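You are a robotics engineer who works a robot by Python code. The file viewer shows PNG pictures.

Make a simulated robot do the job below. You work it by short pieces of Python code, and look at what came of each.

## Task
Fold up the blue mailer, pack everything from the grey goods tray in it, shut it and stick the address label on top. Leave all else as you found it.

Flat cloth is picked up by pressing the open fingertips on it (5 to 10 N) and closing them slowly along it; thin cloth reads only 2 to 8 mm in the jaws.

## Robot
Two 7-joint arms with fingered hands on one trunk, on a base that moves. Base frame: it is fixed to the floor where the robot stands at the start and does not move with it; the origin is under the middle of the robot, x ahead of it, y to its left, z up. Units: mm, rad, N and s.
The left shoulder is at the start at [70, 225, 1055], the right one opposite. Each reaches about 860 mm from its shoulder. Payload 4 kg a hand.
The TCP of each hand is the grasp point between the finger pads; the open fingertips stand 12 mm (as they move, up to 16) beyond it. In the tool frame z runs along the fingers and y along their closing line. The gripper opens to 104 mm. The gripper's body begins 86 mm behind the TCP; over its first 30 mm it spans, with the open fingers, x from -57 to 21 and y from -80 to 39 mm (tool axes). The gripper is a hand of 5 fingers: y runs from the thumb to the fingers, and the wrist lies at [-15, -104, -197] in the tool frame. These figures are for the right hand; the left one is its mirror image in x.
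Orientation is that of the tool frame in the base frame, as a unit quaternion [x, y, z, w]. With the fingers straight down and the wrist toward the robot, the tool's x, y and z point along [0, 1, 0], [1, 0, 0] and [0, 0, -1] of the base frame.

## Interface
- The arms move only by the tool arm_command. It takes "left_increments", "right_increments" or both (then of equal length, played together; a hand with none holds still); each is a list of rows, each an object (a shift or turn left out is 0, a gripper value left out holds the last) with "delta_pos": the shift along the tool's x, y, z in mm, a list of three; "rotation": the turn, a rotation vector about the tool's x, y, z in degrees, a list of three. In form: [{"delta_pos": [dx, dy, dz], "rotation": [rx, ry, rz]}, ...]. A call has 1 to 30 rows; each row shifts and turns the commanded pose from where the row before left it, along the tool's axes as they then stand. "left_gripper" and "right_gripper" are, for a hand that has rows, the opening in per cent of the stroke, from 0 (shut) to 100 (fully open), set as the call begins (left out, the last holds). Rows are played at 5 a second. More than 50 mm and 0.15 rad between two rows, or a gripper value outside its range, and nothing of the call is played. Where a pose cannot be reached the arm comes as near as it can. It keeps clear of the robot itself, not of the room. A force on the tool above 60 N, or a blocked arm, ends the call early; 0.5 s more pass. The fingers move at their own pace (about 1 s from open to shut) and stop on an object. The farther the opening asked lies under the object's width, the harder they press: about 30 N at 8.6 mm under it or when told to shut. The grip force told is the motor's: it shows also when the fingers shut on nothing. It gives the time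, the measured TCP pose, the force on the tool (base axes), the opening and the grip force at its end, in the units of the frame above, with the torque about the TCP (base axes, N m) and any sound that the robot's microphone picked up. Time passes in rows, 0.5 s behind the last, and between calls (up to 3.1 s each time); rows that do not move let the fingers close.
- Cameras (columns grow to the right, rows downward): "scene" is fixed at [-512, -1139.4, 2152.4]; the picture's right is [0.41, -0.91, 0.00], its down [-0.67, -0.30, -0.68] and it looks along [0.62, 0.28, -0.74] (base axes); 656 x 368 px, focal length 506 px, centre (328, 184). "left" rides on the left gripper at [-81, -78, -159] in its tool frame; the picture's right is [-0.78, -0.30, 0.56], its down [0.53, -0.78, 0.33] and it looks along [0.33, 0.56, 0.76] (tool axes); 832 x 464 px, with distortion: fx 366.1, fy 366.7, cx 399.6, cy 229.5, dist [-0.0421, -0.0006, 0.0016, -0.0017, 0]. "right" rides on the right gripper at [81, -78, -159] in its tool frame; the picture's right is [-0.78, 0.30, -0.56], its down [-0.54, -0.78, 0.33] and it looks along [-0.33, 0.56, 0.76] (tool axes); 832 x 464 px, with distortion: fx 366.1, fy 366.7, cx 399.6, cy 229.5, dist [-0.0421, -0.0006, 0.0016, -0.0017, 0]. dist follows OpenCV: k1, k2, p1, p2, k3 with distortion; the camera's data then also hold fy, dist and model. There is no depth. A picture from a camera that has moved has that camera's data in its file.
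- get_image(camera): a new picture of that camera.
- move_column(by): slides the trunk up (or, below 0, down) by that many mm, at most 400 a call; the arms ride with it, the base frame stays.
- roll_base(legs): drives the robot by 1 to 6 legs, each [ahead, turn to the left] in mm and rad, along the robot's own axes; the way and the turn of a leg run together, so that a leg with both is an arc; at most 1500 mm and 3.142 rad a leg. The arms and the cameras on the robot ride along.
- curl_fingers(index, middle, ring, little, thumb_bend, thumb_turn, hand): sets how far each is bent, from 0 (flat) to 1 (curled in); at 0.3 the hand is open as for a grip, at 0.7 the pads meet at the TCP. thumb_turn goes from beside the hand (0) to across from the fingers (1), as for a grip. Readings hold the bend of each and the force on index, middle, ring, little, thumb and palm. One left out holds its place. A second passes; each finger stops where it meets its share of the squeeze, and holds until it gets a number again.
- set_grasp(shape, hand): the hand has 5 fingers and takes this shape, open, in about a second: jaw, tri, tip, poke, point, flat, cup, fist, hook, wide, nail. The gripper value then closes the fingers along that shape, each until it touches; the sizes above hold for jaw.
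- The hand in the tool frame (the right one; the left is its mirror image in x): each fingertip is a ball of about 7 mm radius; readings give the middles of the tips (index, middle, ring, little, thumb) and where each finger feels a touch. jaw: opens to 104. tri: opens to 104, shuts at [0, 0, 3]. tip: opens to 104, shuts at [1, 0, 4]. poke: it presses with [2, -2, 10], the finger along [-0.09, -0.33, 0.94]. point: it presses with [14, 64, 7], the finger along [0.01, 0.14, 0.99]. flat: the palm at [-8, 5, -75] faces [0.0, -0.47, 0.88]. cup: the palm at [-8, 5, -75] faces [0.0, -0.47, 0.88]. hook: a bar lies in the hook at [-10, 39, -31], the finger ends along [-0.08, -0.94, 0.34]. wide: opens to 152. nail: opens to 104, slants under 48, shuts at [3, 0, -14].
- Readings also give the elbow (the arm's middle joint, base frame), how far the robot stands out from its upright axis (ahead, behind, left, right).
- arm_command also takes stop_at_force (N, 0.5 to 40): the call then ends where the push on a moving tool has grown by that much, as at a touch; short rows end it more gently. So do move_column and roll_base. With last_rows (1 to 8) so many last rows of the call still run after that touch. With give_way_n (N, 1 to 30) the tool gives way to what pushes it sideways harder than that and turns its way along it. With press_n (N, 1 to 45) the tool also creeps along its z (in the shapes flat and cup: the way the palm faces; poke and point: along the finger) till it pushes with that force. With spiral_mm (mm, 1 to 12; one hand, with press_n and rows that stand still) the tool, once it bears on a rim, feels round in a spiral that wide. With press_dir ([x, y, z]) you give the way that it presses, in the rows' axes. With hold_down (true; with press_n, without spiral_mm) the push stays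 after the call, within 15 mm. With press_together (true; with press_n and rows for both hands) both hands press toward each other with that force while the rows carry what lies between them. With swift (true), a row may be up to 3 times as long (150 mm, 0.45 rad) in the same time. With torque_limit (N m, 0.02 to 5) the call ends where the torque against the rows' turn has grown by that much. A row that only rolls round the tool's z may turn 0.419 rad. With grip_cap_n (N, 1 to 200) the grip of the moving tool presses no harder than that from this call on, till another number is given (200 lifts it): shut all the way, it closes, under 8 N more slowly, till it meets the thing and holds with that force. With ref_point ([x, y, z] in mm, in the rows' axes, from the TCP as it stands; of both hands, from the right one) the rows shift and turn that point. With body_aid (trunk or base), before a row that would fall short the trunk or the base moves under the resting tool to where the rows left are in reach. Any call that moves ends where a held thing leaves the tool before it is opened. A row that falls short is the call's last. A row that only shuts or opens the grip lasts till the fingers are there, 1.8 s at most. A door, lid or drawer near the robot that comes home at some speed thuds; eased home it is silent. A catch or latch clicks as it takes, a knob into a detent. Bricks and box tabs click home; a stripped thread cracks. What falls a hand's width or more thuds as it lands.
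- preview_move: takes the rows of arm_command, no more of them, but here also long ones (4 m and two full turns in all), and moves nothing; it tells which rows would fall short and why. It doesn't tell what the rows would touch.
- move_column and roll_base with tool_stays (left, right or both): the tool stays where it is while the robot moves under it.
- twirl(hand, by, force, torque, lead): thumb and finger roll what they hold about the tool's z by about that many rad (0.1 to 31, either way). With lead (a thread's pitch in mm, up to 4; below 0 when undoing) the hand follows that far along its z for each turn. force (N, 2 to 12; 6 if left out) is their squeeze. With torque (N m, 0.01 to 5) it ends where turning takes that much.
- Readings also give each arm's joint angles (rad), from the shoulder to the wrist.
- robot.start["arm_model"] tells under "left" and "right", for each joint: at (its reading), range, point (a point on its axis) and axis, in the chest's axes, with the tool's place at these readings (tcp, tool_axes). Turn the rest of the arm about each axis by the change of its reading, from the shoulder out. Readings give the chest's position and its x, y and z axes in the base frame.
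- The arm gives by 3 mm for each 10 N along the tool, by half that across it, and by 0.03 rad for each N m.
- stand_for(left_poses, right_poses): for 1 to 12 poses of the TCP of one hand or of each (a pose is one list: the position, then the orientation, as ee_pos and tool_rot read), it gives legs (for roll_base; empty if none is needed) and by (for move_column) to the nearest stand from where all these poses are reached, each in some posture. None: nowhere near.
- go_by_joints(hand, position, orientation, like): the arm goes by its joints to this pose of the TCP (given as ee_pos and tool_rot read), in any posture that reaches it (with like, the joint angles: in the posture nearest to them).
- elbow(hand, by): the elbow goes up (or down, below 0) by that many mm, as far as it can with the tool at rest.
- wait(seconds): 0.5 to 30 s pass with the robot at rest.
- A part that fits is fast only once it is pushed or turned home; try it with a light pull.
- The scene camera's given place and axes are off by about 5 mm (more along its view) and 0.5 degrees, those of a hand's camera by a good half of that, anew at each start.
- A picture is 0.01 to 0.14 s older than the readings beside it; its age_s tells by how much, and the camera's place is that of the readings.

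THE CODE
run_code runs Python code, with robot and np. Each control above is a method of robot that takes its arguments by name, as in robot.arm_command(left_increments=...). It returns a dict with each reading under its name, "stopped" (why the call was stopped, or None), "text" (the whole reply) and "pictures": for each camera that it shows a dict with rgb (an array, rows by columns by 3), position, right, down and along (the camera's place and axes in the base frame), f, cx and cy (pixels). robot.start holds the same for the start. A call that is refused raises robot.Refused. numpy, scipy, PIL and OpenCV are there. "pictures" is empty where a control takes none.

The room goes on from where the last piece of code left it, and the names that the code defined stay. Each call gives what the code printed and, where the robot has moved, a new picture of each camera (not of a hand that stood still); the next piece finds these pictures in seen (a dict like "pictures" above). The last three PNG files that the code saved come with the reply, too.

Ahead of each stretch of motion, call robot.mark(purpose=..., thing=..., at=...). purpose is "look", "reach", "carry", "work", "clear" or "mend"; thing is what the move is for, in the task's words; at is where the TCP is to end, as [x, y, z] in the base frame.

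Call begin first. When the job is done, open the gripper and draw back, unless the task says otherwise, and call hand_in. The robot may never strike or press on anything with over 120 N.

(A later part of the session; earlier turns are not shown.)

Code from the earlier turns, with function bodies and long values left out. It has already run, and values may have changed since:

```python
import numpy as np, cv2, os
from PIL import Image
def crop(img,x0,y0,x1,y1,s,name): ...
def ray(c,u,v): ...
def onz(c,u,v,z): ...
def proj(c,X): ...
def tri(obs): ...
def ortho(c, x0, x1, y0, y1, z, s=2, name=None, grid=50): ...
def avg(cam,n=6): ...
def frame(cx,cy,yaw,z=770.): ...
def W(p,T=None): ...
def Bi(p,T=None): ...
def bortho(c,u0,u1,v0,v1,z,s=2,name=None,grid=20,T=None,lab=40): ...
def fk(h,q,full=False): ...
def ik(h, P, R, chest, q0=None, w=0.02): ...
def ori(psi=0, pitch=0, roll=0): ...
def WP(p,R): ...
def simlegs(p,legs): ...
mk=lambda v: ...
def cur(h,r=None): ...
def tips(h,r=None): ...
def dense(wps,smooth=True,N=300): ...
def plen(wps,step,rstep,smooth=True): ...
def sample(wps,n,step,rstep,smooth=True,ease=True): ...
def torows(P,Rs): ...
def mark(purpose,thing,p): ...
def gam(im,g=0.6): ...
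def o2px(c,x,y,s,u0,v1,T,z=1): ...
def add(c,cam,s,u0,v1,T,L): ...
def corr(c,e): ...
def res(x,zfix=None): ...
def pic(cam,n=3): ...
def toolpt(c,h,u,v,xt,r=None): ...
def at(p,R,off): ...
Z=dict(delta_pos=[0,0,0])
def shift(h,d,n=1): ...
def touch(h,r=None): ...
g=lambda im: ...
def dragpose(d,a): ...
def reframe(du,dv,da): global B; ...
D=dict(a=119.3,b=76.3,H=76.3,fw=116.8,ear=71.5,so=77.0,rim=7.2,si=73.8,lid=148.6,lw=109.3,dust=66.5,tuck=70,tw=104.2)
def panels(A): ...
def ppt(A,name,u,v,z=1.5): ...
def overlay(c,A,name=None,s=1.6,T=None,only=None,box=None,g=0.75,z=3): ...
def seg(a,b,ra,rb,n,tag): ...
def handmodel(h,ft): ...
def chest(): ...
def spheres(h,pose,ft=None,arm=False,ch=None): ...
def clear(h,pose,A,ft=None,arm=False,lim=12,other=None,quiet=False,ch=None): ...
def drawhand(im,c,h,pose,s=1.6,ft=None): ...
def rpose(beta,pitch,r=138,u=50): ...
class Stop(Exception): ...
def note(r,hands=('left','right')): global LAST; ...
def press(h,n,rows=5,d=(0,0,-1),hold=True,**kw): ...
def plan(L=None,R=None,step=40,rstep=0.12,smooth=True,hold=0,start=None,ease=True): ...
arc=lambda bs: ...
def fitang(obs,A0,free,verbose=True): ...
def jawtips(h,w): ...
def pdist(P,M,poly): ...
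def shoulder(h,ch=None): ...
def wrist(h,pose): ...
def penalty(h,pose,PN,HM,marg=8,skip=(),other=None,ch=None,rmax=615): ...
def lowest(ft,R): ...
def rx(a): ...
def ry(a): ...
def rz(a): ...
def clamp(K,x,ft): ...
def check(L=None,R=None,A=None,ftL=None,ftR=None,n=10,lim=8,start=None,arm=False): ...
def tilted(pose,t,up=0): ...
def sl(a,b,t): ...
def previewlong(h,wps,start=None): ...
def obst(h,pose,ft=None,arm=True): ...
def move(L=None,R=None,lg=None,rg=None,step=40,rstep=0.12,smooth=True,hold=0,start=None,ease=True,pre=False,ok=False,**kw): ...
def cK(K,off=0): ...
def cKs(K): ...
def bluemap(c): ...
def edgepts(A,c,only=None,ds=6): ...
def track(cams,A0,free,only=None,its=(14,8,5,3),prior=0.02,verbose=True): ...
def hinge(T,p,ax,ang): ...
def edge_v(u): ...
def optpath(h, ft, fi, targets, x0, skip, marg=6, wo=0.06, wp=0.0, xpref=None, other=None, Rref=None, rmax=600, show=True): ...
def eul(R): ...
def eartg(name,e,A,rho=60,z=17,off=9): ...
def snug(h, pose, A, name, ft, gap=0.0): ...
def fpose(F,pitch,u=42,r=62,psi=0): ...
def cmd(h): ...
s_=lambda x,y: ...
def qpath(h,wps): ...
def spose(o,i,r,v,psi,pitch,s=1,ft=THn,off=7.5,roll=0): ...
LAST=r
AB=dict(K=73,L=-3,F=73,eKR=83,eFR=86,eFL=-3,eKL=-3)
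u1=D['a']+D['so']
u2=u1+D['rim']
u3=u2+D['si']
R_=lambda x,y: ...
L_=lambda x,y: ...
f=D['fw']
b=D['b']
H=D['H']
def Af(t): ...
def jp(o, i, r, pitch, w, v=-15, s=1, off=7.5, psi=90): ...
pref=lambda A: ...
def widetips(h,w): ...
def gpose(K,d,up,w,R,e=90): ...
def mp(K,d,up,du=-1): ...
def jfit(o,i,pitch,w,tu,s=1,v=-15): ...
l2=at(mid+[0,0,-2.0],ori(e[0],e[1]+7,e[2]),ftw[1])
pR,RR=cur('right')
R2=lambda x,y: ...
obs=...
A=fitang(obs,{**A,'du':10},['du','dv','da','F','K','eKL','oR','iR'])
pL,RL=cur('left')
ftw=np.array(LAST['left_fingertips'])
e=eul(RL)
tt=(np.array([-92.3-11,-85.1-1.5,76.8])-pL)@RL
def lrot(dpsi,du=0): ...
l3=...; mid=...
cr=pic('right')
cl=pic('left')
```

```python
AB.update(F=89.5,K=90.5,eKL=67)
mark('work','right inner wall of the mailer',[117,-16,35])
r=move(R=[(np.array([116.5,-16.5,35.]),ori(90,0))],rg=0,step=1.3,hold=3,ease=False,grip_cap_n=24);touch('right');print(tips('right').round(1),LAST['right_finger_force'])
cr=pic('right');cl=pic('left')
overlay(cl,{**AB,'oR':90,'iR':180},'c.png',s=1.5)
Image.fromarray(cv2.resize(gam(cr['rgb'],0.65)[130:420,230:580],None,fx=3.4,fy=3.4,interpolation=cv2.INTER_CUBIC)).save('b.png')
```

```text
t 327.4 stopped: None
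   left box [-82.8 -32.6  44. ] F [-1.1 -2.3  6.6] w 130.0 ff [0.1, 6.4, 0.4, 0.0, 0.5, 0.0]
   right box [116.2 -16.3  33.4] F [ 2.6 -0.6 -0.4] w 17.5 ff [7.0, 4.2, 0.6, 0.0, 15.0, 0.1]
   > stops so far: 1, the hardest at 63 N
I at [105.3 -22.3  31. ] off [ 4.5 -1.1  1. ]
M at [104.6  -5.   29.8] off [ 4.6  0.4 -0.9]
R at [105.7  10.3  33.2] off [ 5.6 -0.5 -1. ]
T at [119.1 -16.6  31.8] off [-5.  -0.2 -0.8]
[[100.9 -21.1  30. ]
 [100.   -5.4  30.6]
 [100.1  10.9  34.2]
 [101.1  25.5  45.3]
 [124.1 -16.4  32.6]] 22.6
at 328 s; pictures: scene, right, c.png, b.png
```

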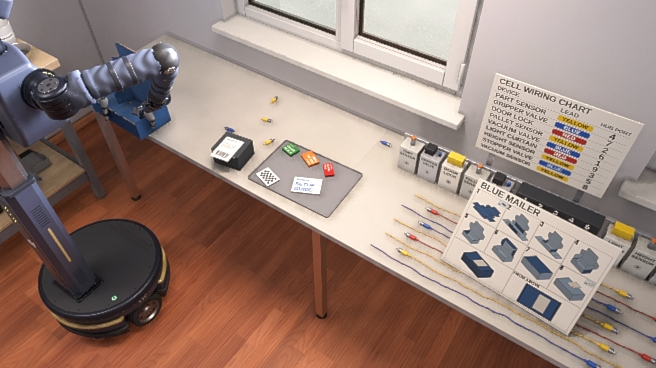

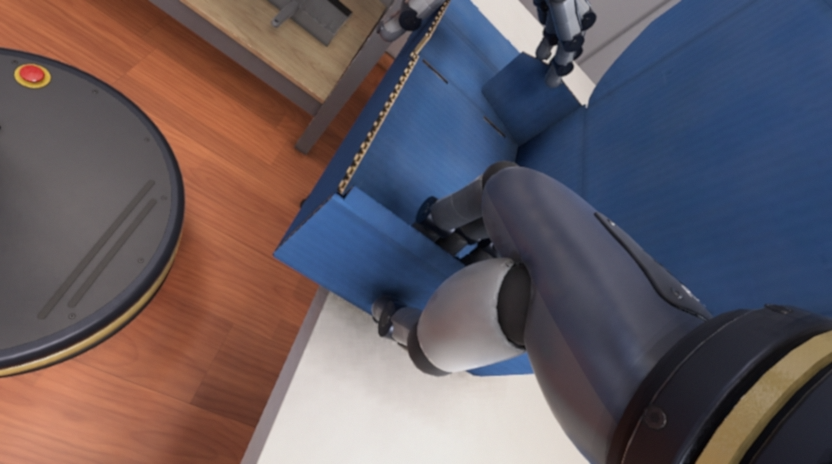

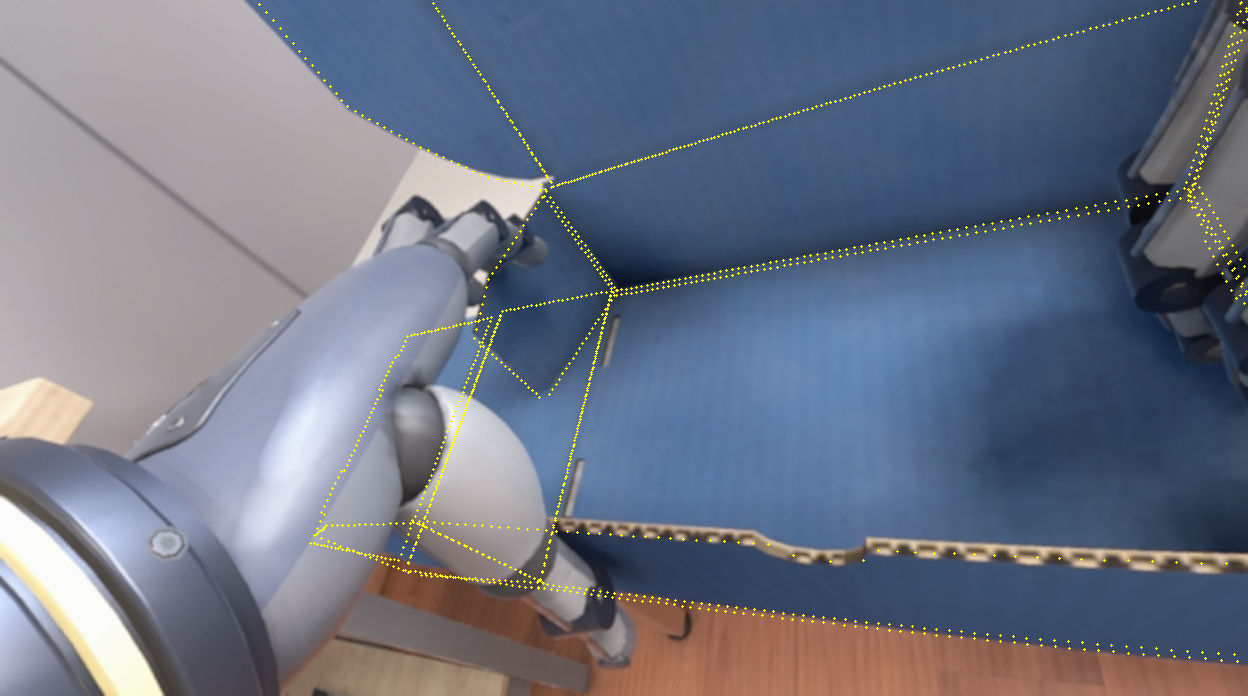

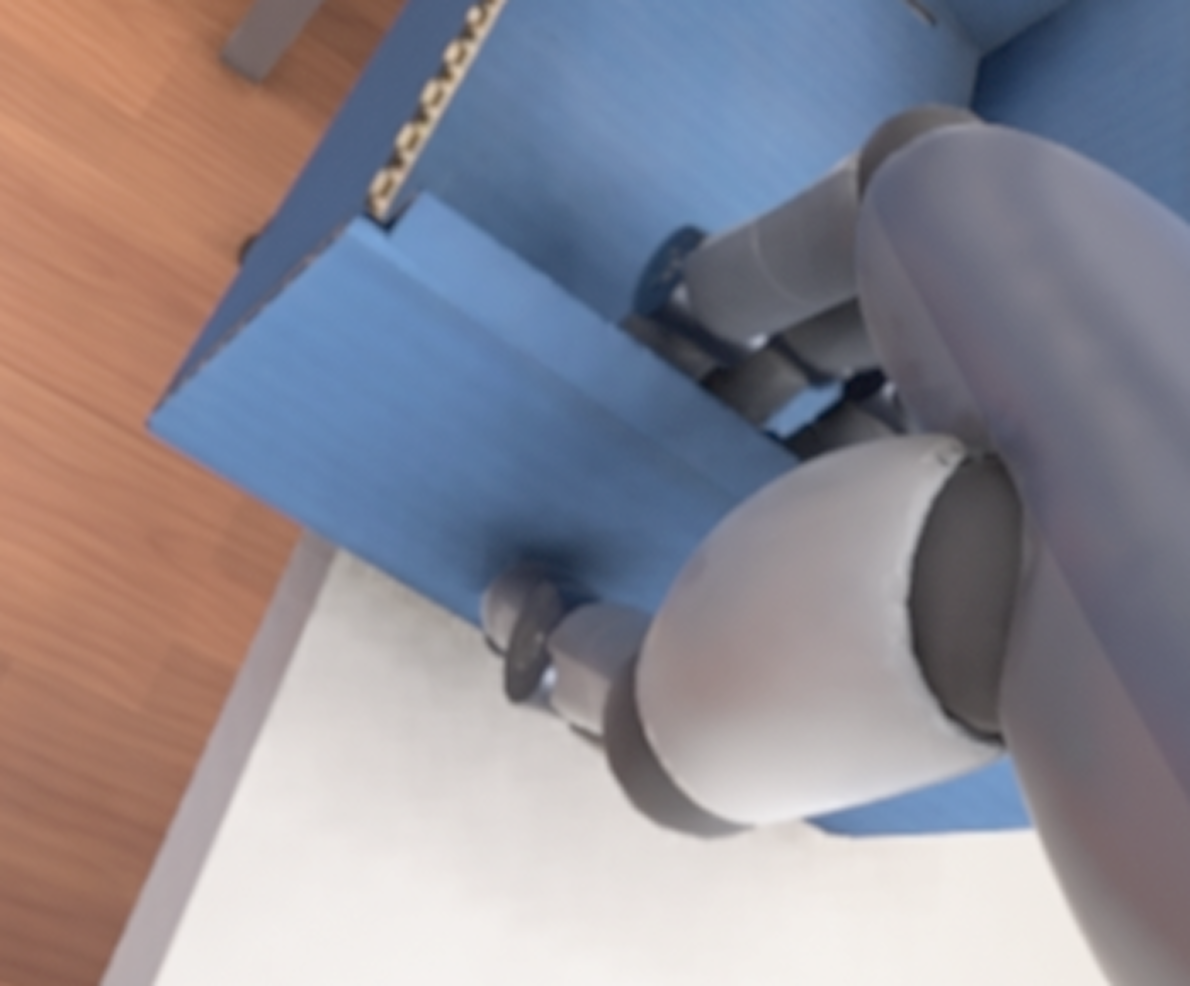

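```python
r=note(robot.arm_command(right_increments=shift('right',[2,0,0],2)+[Z]*4,right_gripper=0,grip_cap_n=45));touch('right');print(tips('right').round(1),LAST['right_finger_force'])
cr=pic('right');cl=pic('left')
Image.fromarray(cv2.resize(gam(cr['rgb'],0.65)[130:420,230:580],None,fx=3.4,fy=3.4,interpolation=cv2.INTER_CUBIC)).save('b.png')
```

```text
t 329.2 stopped: stopped in row 5 (left hand): the held thing left the tool; the commanded pose is now the measured one
   left box [-82.9 -31.7  42.8] F [-0.5  0.2  3. ] w 128.8 ff [0.1, 2.3, 0.0, 0.1, 0.0, 0.0]
   right box [116.7 -16.8  34.7] F [-0.   0.2  0. ] w 12.8 ff [12.6, 7.0, 2.2, 1.8, 23.3, 0.0]
   > stops so far: 1, the hardest at 63 N
I at [106.9 -20.9  32.9] off [4.5 0.1 0.4]
M at [107.5  -5.3  32.1] off [ 5.4 -0.5  0.3]
R at [106.8  10.1  35.9] off [ 4.4 -0.3 -0.4]
L at [108.8  26.8  46.6] off [ 5.6  1.  -1.5]
T at [118.5 -16.7  34. ] off [-4.2  0.1  0.1]
[[102.4 -21.   32.4]
 [102.1  -4.8  31.8]
 [102.4  10.4  36.3]
 [103.2  25.7  48.1]
 [122.7 -16.8  33.9]] 29.9
at 329 s; pictures: scene, b.png
```

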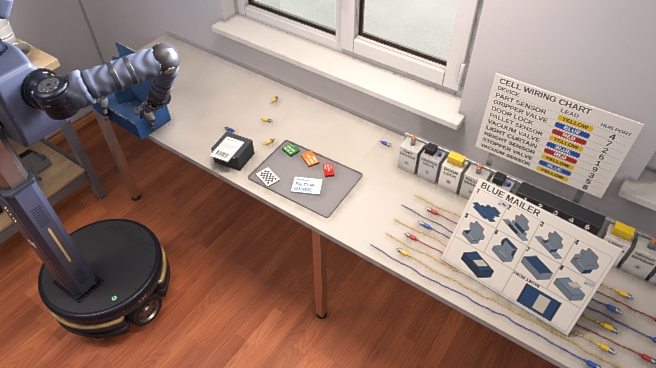

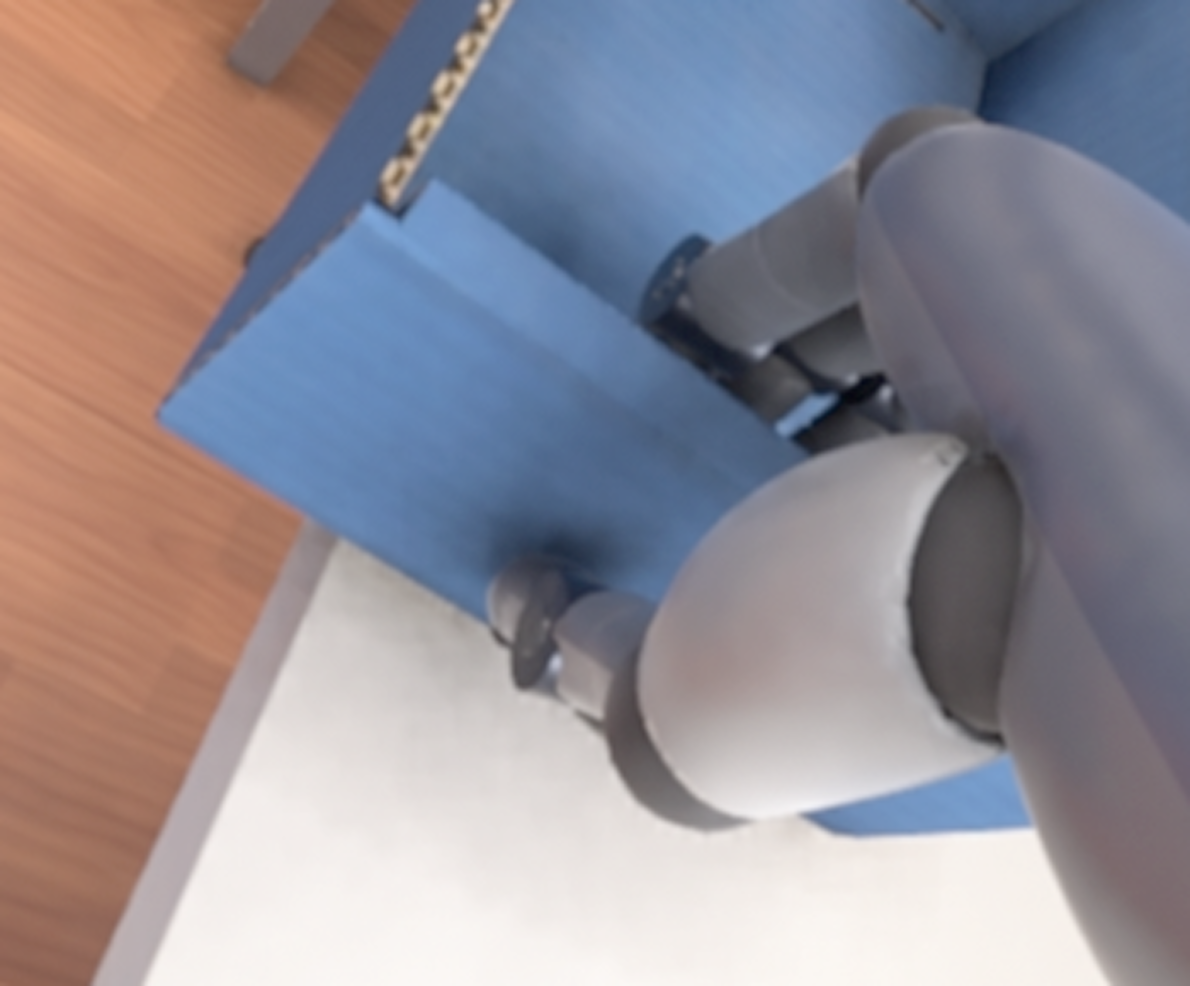

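```python
r=press('right',24,rows=6,hold=False);print(tips('right').round(1),LAST['right_finger_force']);print([k for k in r.keys() if not k.startswith(('left_','right_'))])
cr=pic('right');cl=pic('left')
Image.fromarray(cv2.resize(gam(cr['rgb'],0.65)[130:420,230:580],None,fx=3.4,fy=3.4,interpolation=cv2.INTER_CUBIC)).save('b.png')
```

```text
t 330.7 stopped: None
   left box [-81.6 -35.   45.2] F [-0.   0.5  2. ] w 129.0 ff [0.0, 1.9, 0.0, 0.0, 0.0, 0.1]
   right box [118.9 -14.6  29.3] F [ 7.7 -2.4 24.2] w 13.2 ff [12.8, 8.1, 2.9, 1.1, 32.9, 0.0]
   > stops so far: 1, the hardest at 63 N
I at [111.1 -19.8  27. ] off [ 5.6 -0.2 -0.6]
M at [110.3  -4.   26.4] off [ 4.1 -1.  -0.7]
R at [110.7  12.1  30.4] off [ 4.7 -0.9 -0.5]
L at [112.3  27.4  42.1] off [5.6 0.2 0.3]
T at [120.  -14.2  29.8] off [-3.3  0.5  0.7]
[[105.5 -19.6  27.6]
 [106.2  -3.   27.1]
 [106.   13.   30.9]
 [106.7  27.2  41.8]
 [123.3 -14.7  29.1]] 30.4
['stopped', 'text', 'time', "right joints allow a turn about the tool's z of", 'trunk travel left (down, up)', 'robot x, y, heading', 'stands out', 'chest position', 'chest axes', 'stops so far', 'pictures']
at 331 s; pictures: scene, right, b.png
```

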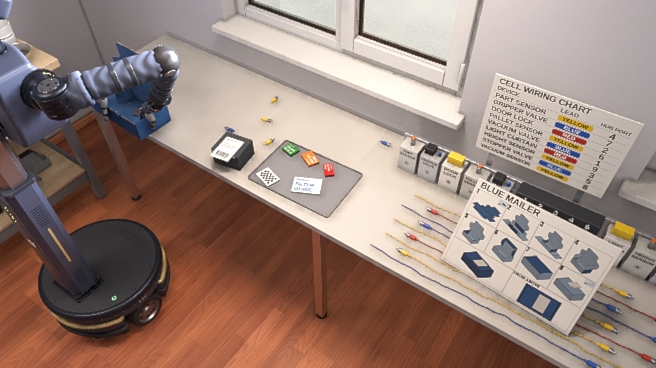

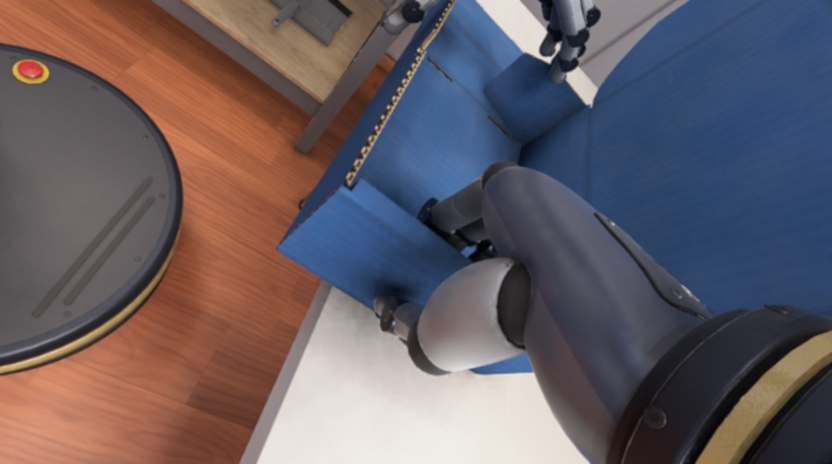

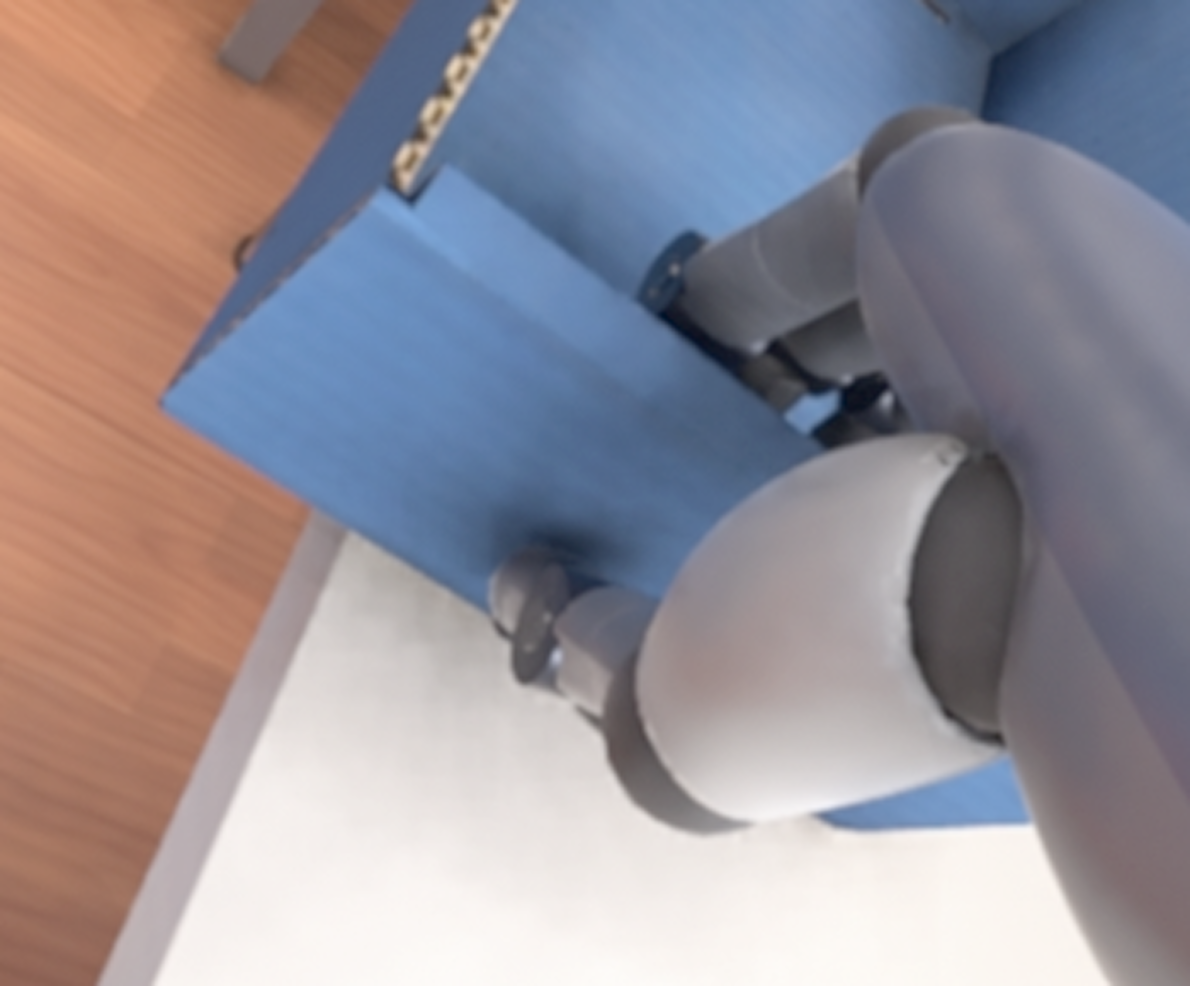

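```python
print(LAST['text'])
Image.fromarray(cv2.resize(gam(cl['rgb'],0.5)[0:420,560:832],None,fx=2.6,fy=2.6,interpolation=cv2.INTER_CUBIC)).save('c.png')
cs=pic('scene',6);Image.fromarray(cv2.resize(gam(cs['rgb'],0.7)[30:150,80:200],None,fx=8,fy=8,interpolation=cv2.INTER_CUBIC)).save('a.png')
overlay(cr,{**AB,'oR':90,'iR':180},'b.png',s=4,box=(250,30,600,300),g=0.65,z=0)
```

```text
time: 330.7
left_ee_pos: [644.3, 362.7, 825.2]
left_tool_rot: [0.615, 0.778, 0.029, 0.127]
left_ft_force: [0.5, -0.1, 2.0]
left_mean force: [0.32, -0.13, 2.27]
left_wrist_torque: [0.1, -0.16, -0.08]
left_width: 129.0
left_finger_force: 1.5
left_shape: fingers
left_bend: [0.14, 0.12, 0.13, 0.0, 0.29, 1.0]
left_finger forces: [0.0, 1.9, 0.0, 0.0, 0.0, 0.1]
left_fingertips: [[-6.3, 82.5, -15.2], [9.3, 89.0, -18.6], [27.2, 84.1, -18.0], [46.3, 77.9, -38.4], [19.2, -59.3, -0.5]]
left_touch: [-, [11.1, 92.8, -11.2], -, -, -]
left_joint angles: [0.105, 0.482, -0.974, 2.176, -0.471, -1.567, 1.463]
left_elbow: [404.1, 664.1, 935.0]
right_ee_pos: [621.0, 162.5, 809.3]
right_tool_rot: [0.106, 0.994, 0.0, 0.003]
right_ft_force: [-4.0, -7.0, 24.2]
right_mean force: [-2.79, -4.7, 16.66]
right_wrist_torque: [0.0, -0.05, 0.18]
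right_width: 13.2
right_finger_force: 30.4
right_shape: jaw
right_bend: [0.68, 0.67, 0.67, 0.68, 0.67, 1.0]
right_finger forces: [12.8, 8.1, 2.9, 1.1, 32.9, 0.0]
right_fingertips: [[5.0, 13.5, 1.7], [-11.6, 12.7, 2.3], [-27.6, 12.8, -1.4], [-41.9, 12.0, -12.2], [0.1, -4.4, 0.2]]
right_touch: [[5.2, 7.9, 2.3], [-10.6, 8.6, 3.0], [-26.7, 8.1, -0.9], [-42.1, 6.4, -12.5], [-0.4, -1.1, -0.5]]
right_joint angles: [1.696, 0.501, -2.55, 1.829, -0.332, 0.108, 1.592]
right_elbow: [521.2, -108.4, 1253.9]
right joints allow a turn about the tool's z of: [2.967, -4.887]
trunk travel left (down, up): [-728.0, 212.0]
robot x, y, heading: [226.0, 327.4, -0.179]
stands out: [487.0, 270.0, 438.0, 452.0]
chest position: [226.1, 326.1, 1233.1]
chest axes: [[0.9845, -0.1756, 0.0024], [0.1756, 0.9845, 0.0008], [-0.0025, -0.0003, 1.0]]
stops so far: 1, the hardest at 63 N
at 331 s; pictures: c.png, a.png, b.png
```

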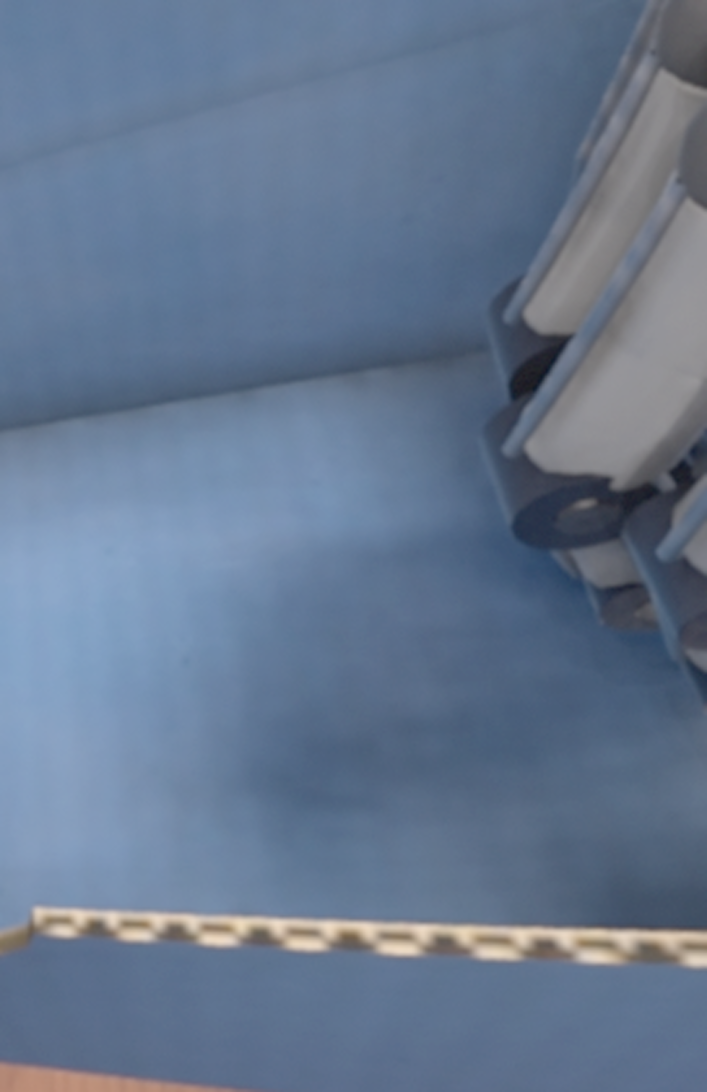

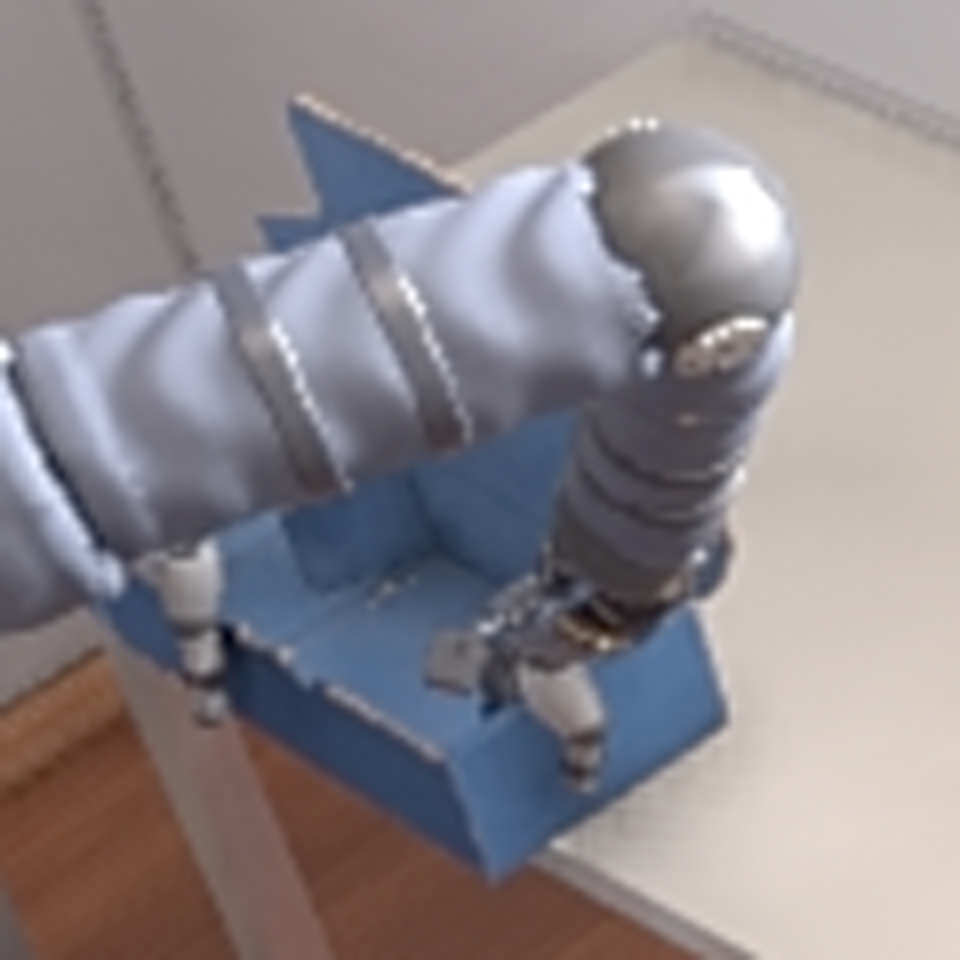

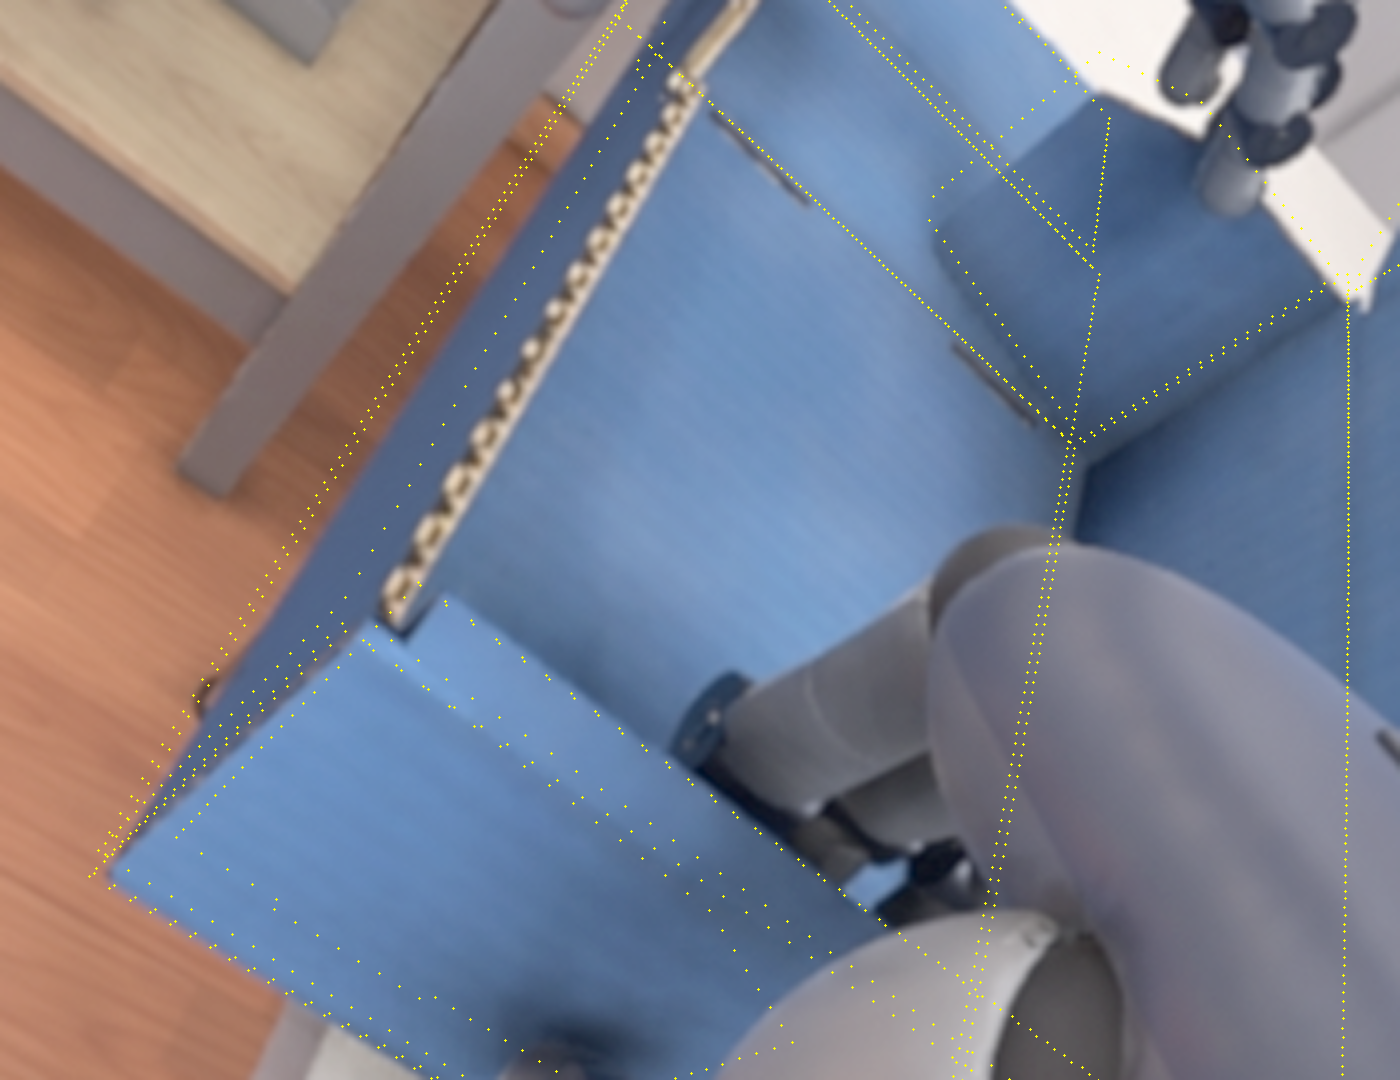

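```python
AB.update(F=89,K=89.5,eKL=82,oR=90,iR=180,eFR=90,eKR=90)
ftL=widetips('left',100);oth=spheres('right',cur('right'),None)
tg=[eartg('eFL',e,AB,rho=rho,z=z,off=9.5) for e,rho,z in[(-3,52,52),(20,52,52),(45,51,52),(70,50,52),(95,50,52),(120,50,52),(143,50,52)]]
pref=lambda A:ori(np.interp(A['eFL'],[0,70,140],[-30,-62,-92]),np.interp(A['eFL'],[0,70,140],[24,26,24]),-4)
FL=optpath('left',ftL,4,tg,ori(-30,24,-4),('Ttip',),marg=5,wo=0.02,wp=0.12,xpref=pref,other=oth)
print(cur('left')[0],eul(cur('left')[1]))
app=[(np.array([-86,-48,72.]),ori(20,12,-8)),(np.array([-112,-58,86.]),ori(0,17,-6)),(FL[0][0]+[2,-12,6],ori(-22,22,-4))]
check(L=app+[FL[0]],A=AB,ftL=ftL,n=8,lim=10)
move(L=app+FL,pre=True);qpath('left',app+FL)
```

```text
[-30.  24.  -4.] 0.0 left [-144.  -43.   75.] Ttip/eFL:1 T/eFL:5
[-39.  25.  -4.] 0.0 left [-138.  -26.   76.] Ttip/eFL:0
[-50.  25.  -4.] 0.0 left [-121.  -13.   77.] Ttip/eFL:0
[-62.  26.  -4.] 0.0 left [-98.  -7.  78.] Ttip/eFL:0
[-72.  25.  -4.] 0.0 left [-73.  -9.  77.] Ttip/eFL:1
[-83.  25.  -4.] 0.0 left [-48. -21.  77.] Ttip/eFL:1
[-94.  26.  -6.] 0.2 left [-31. -40.  78.] Ttip/eFL:0 T/eFL:5
[-81.57571096 -34.97694217  45.2       ] [25. 12. -9.]
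8 left [-144.  -43.   75.] Ttip/eFL:0 T/eFL:5
18 rows: ['every row is in reach']
[-0.22  0.4  -0.61  2.37 -0.44 -1.29  0.95] 0 [-300. -431.  149.]
[-0.16  0.78 -0.67  2.41 -0.27 -1.07  1.06] 0 [-405. -406.  210.]
[-0.01  1.12 -0.83  2.35 -0.26 -0.71  1.24] 0 [-473. -374.  295.]
[ 0.09  1.17 -0.85  2.2  -0.07 -0.33  1.03] 0 [-483. -360.  314.]
[ 0.33  1.13 -0.97  2.04  1.23 -0.21 -0.28] 0 [-477. -325.  310.]
[ 0.19  0.87 -0.62  1.91  1.65 -0.67 -0.91] 0 [-431. -325.  239.]
[ 0.27  0.69 -0.57  1.8   1.64 -1.   -1.05] 0 [-387. -297.  204.]
[ 0.41  0.65 -0.73  1.71  1.79 -1.15 -1.18] 0 [-377. -259.  211.]
at 331 s; pictures: scene
```

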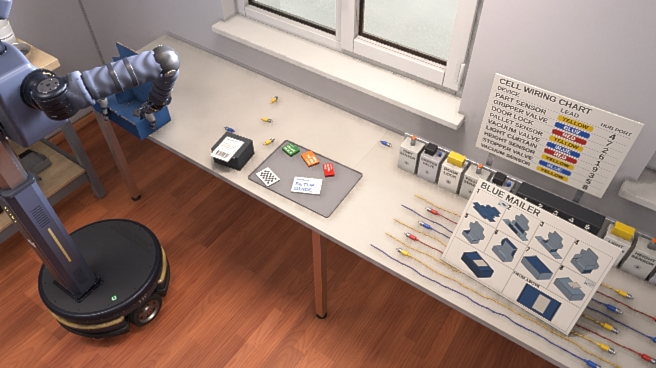

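```python
mark('work','front left ear of the mailer',FL[-1][0])
r=move(L=app+FL,lg=66,step=26,rstep=0.10,grip_cap_n=200);touch('left');touch('right');print(tips('left').round(1))
r=note(robot.wait(seconds=5))
cr=pic('right');cl=pic('left')
overlay(cl,{**AB,'eFL':143},'c.png',s=1.5)
Image.fromarray(cv2.resize(gam(cl['rgb'],0.5)[0:260,250:700],None,fx=3,fy=3,interpolation=cv2.INTER_CUBIC)).save('a.png')
```

```text
t 335.7 stopped: None
   left box [-32.  -37.   75.5] F [ 0.  -0.2 -0.1] w 96.8 ff [0.1, 0.0, 0.1, 0.1, 0.0, 0.0]
   right box [116.1 -14.   29.5] F [ 2.4  1.2 19.3] w 13.2 ff [17.3, 6.4, 1.1, 0.1, 27.5, 0.2]
   > stops so far: 1, the hardest at 63 N
no touch
I at [105.2 -19.7  27.1] off [ 4.  -0.1  0.4]
M at [109.   -4.5  26.4] off [ 5.4 -1.3 -1.5]
R at [113.2  12.1  30.6] off [ 5.6 -1.3 -0.3]
T at [114.8 -16.2  29.3] off [-4.7  1.3 -1.9]
[[ 20.2 -43.9  97.8]
 [ 22.2 -27.3  94.6]
 [ 22.1 -11.2  97.5]
 [ 14.2   6.8 111.4]
 [-81.1 -36.4  48.8]]
t 340.7 stopped: None
   left box [-31.9 -37.2  75.3] F [-1.  -0.3  0.2] w 97.9 ff [0.1, 0.1, 0.1, 0.1, 0.0, 0.1]
   right box [116.  -14.   29.5] F [ 2.   0.6 20. ] w 13.2 ff [17.5, 6.4, 1.1, 0.0, 27.2, 0.1]
   > stops so far: 1, the hardest at 63 N
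at 341 s; pictures: scene, left, c.png, a.png
```

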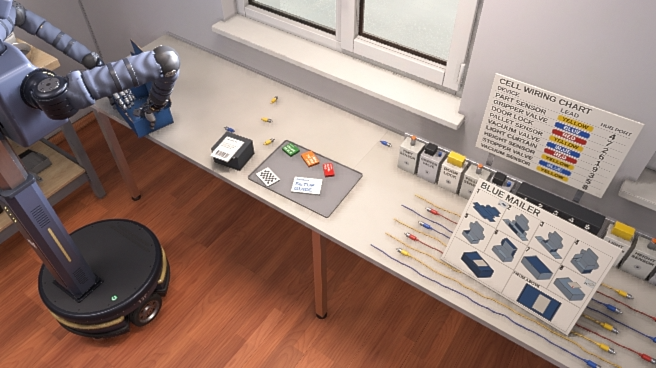

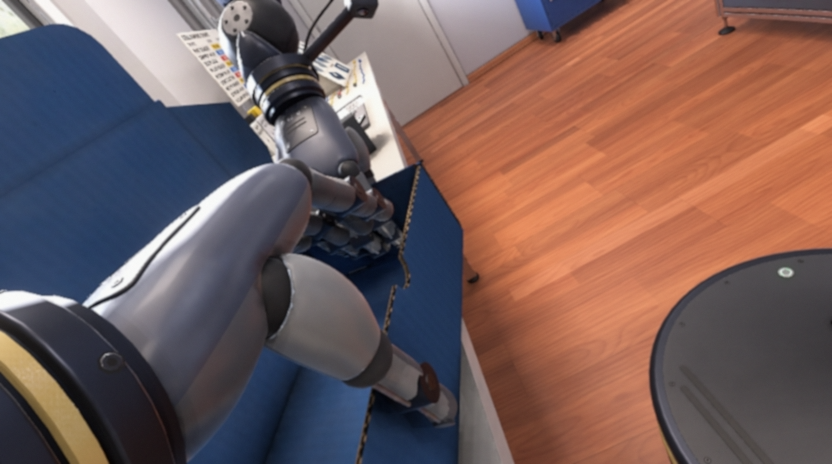

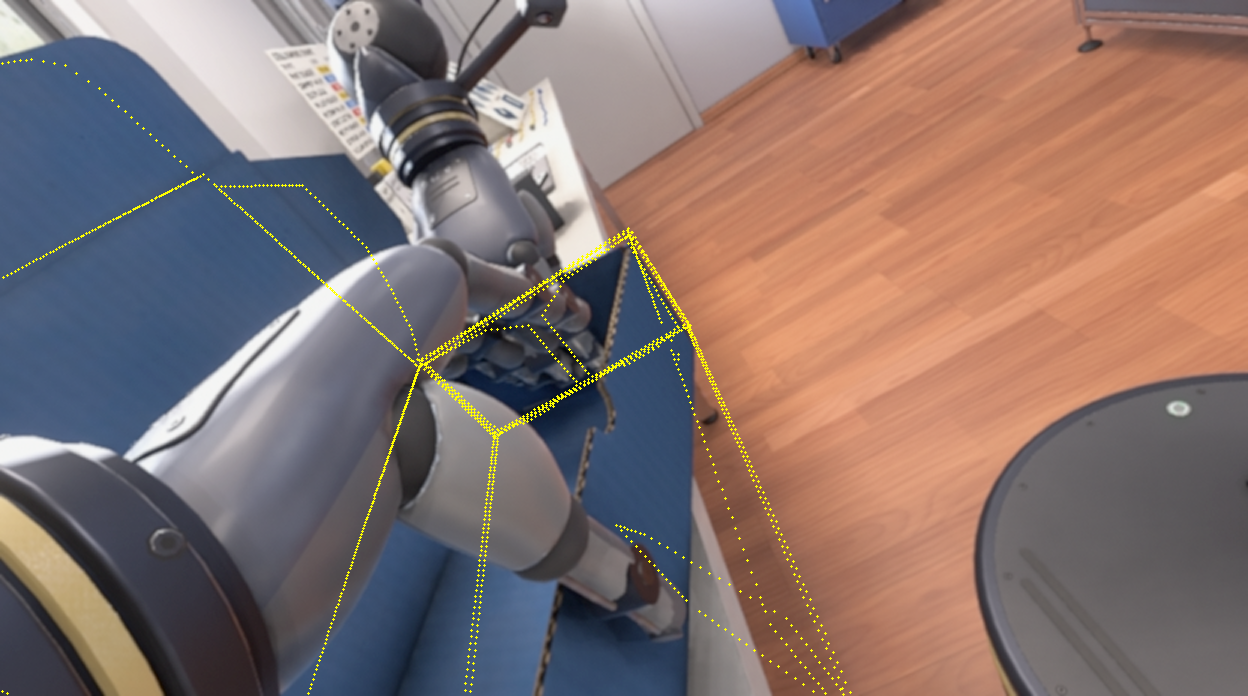

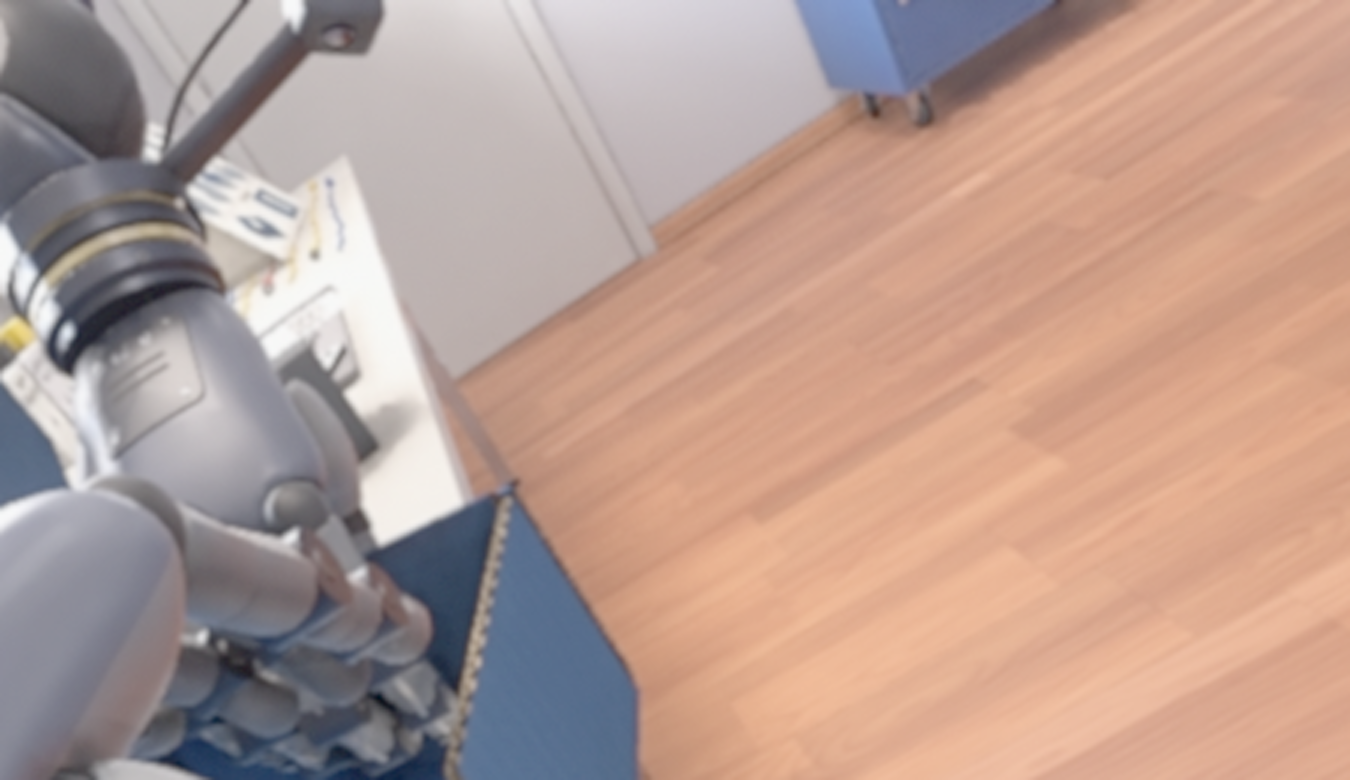

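```python
cs=pic('scene',6);Image.fromarray(cv2.resize(gam(cs['rgb'],0.7)[20:160,70:210],None,fx=7,fy=7,interpolation=cv2.INTER_CUBIC)).save('a.png')
da=-13;piv=np.array([116,-14]);c_,s_=np.cos(np.radians(da)),np.sin(np.radians(da));d_=np.array([112,-14])-np.array([[c_,-s_],[s_,c_]])@piv
A={**AB,'da':da,'du':d_[0],'dv':d_[1],'eFL':10}
overlay(cr,A,'b.png',s=1.5);overlay(cl,A,'c.png',s=1.5)
```

```text
at 341 s; pictures: a.png, b.png, c.png
```

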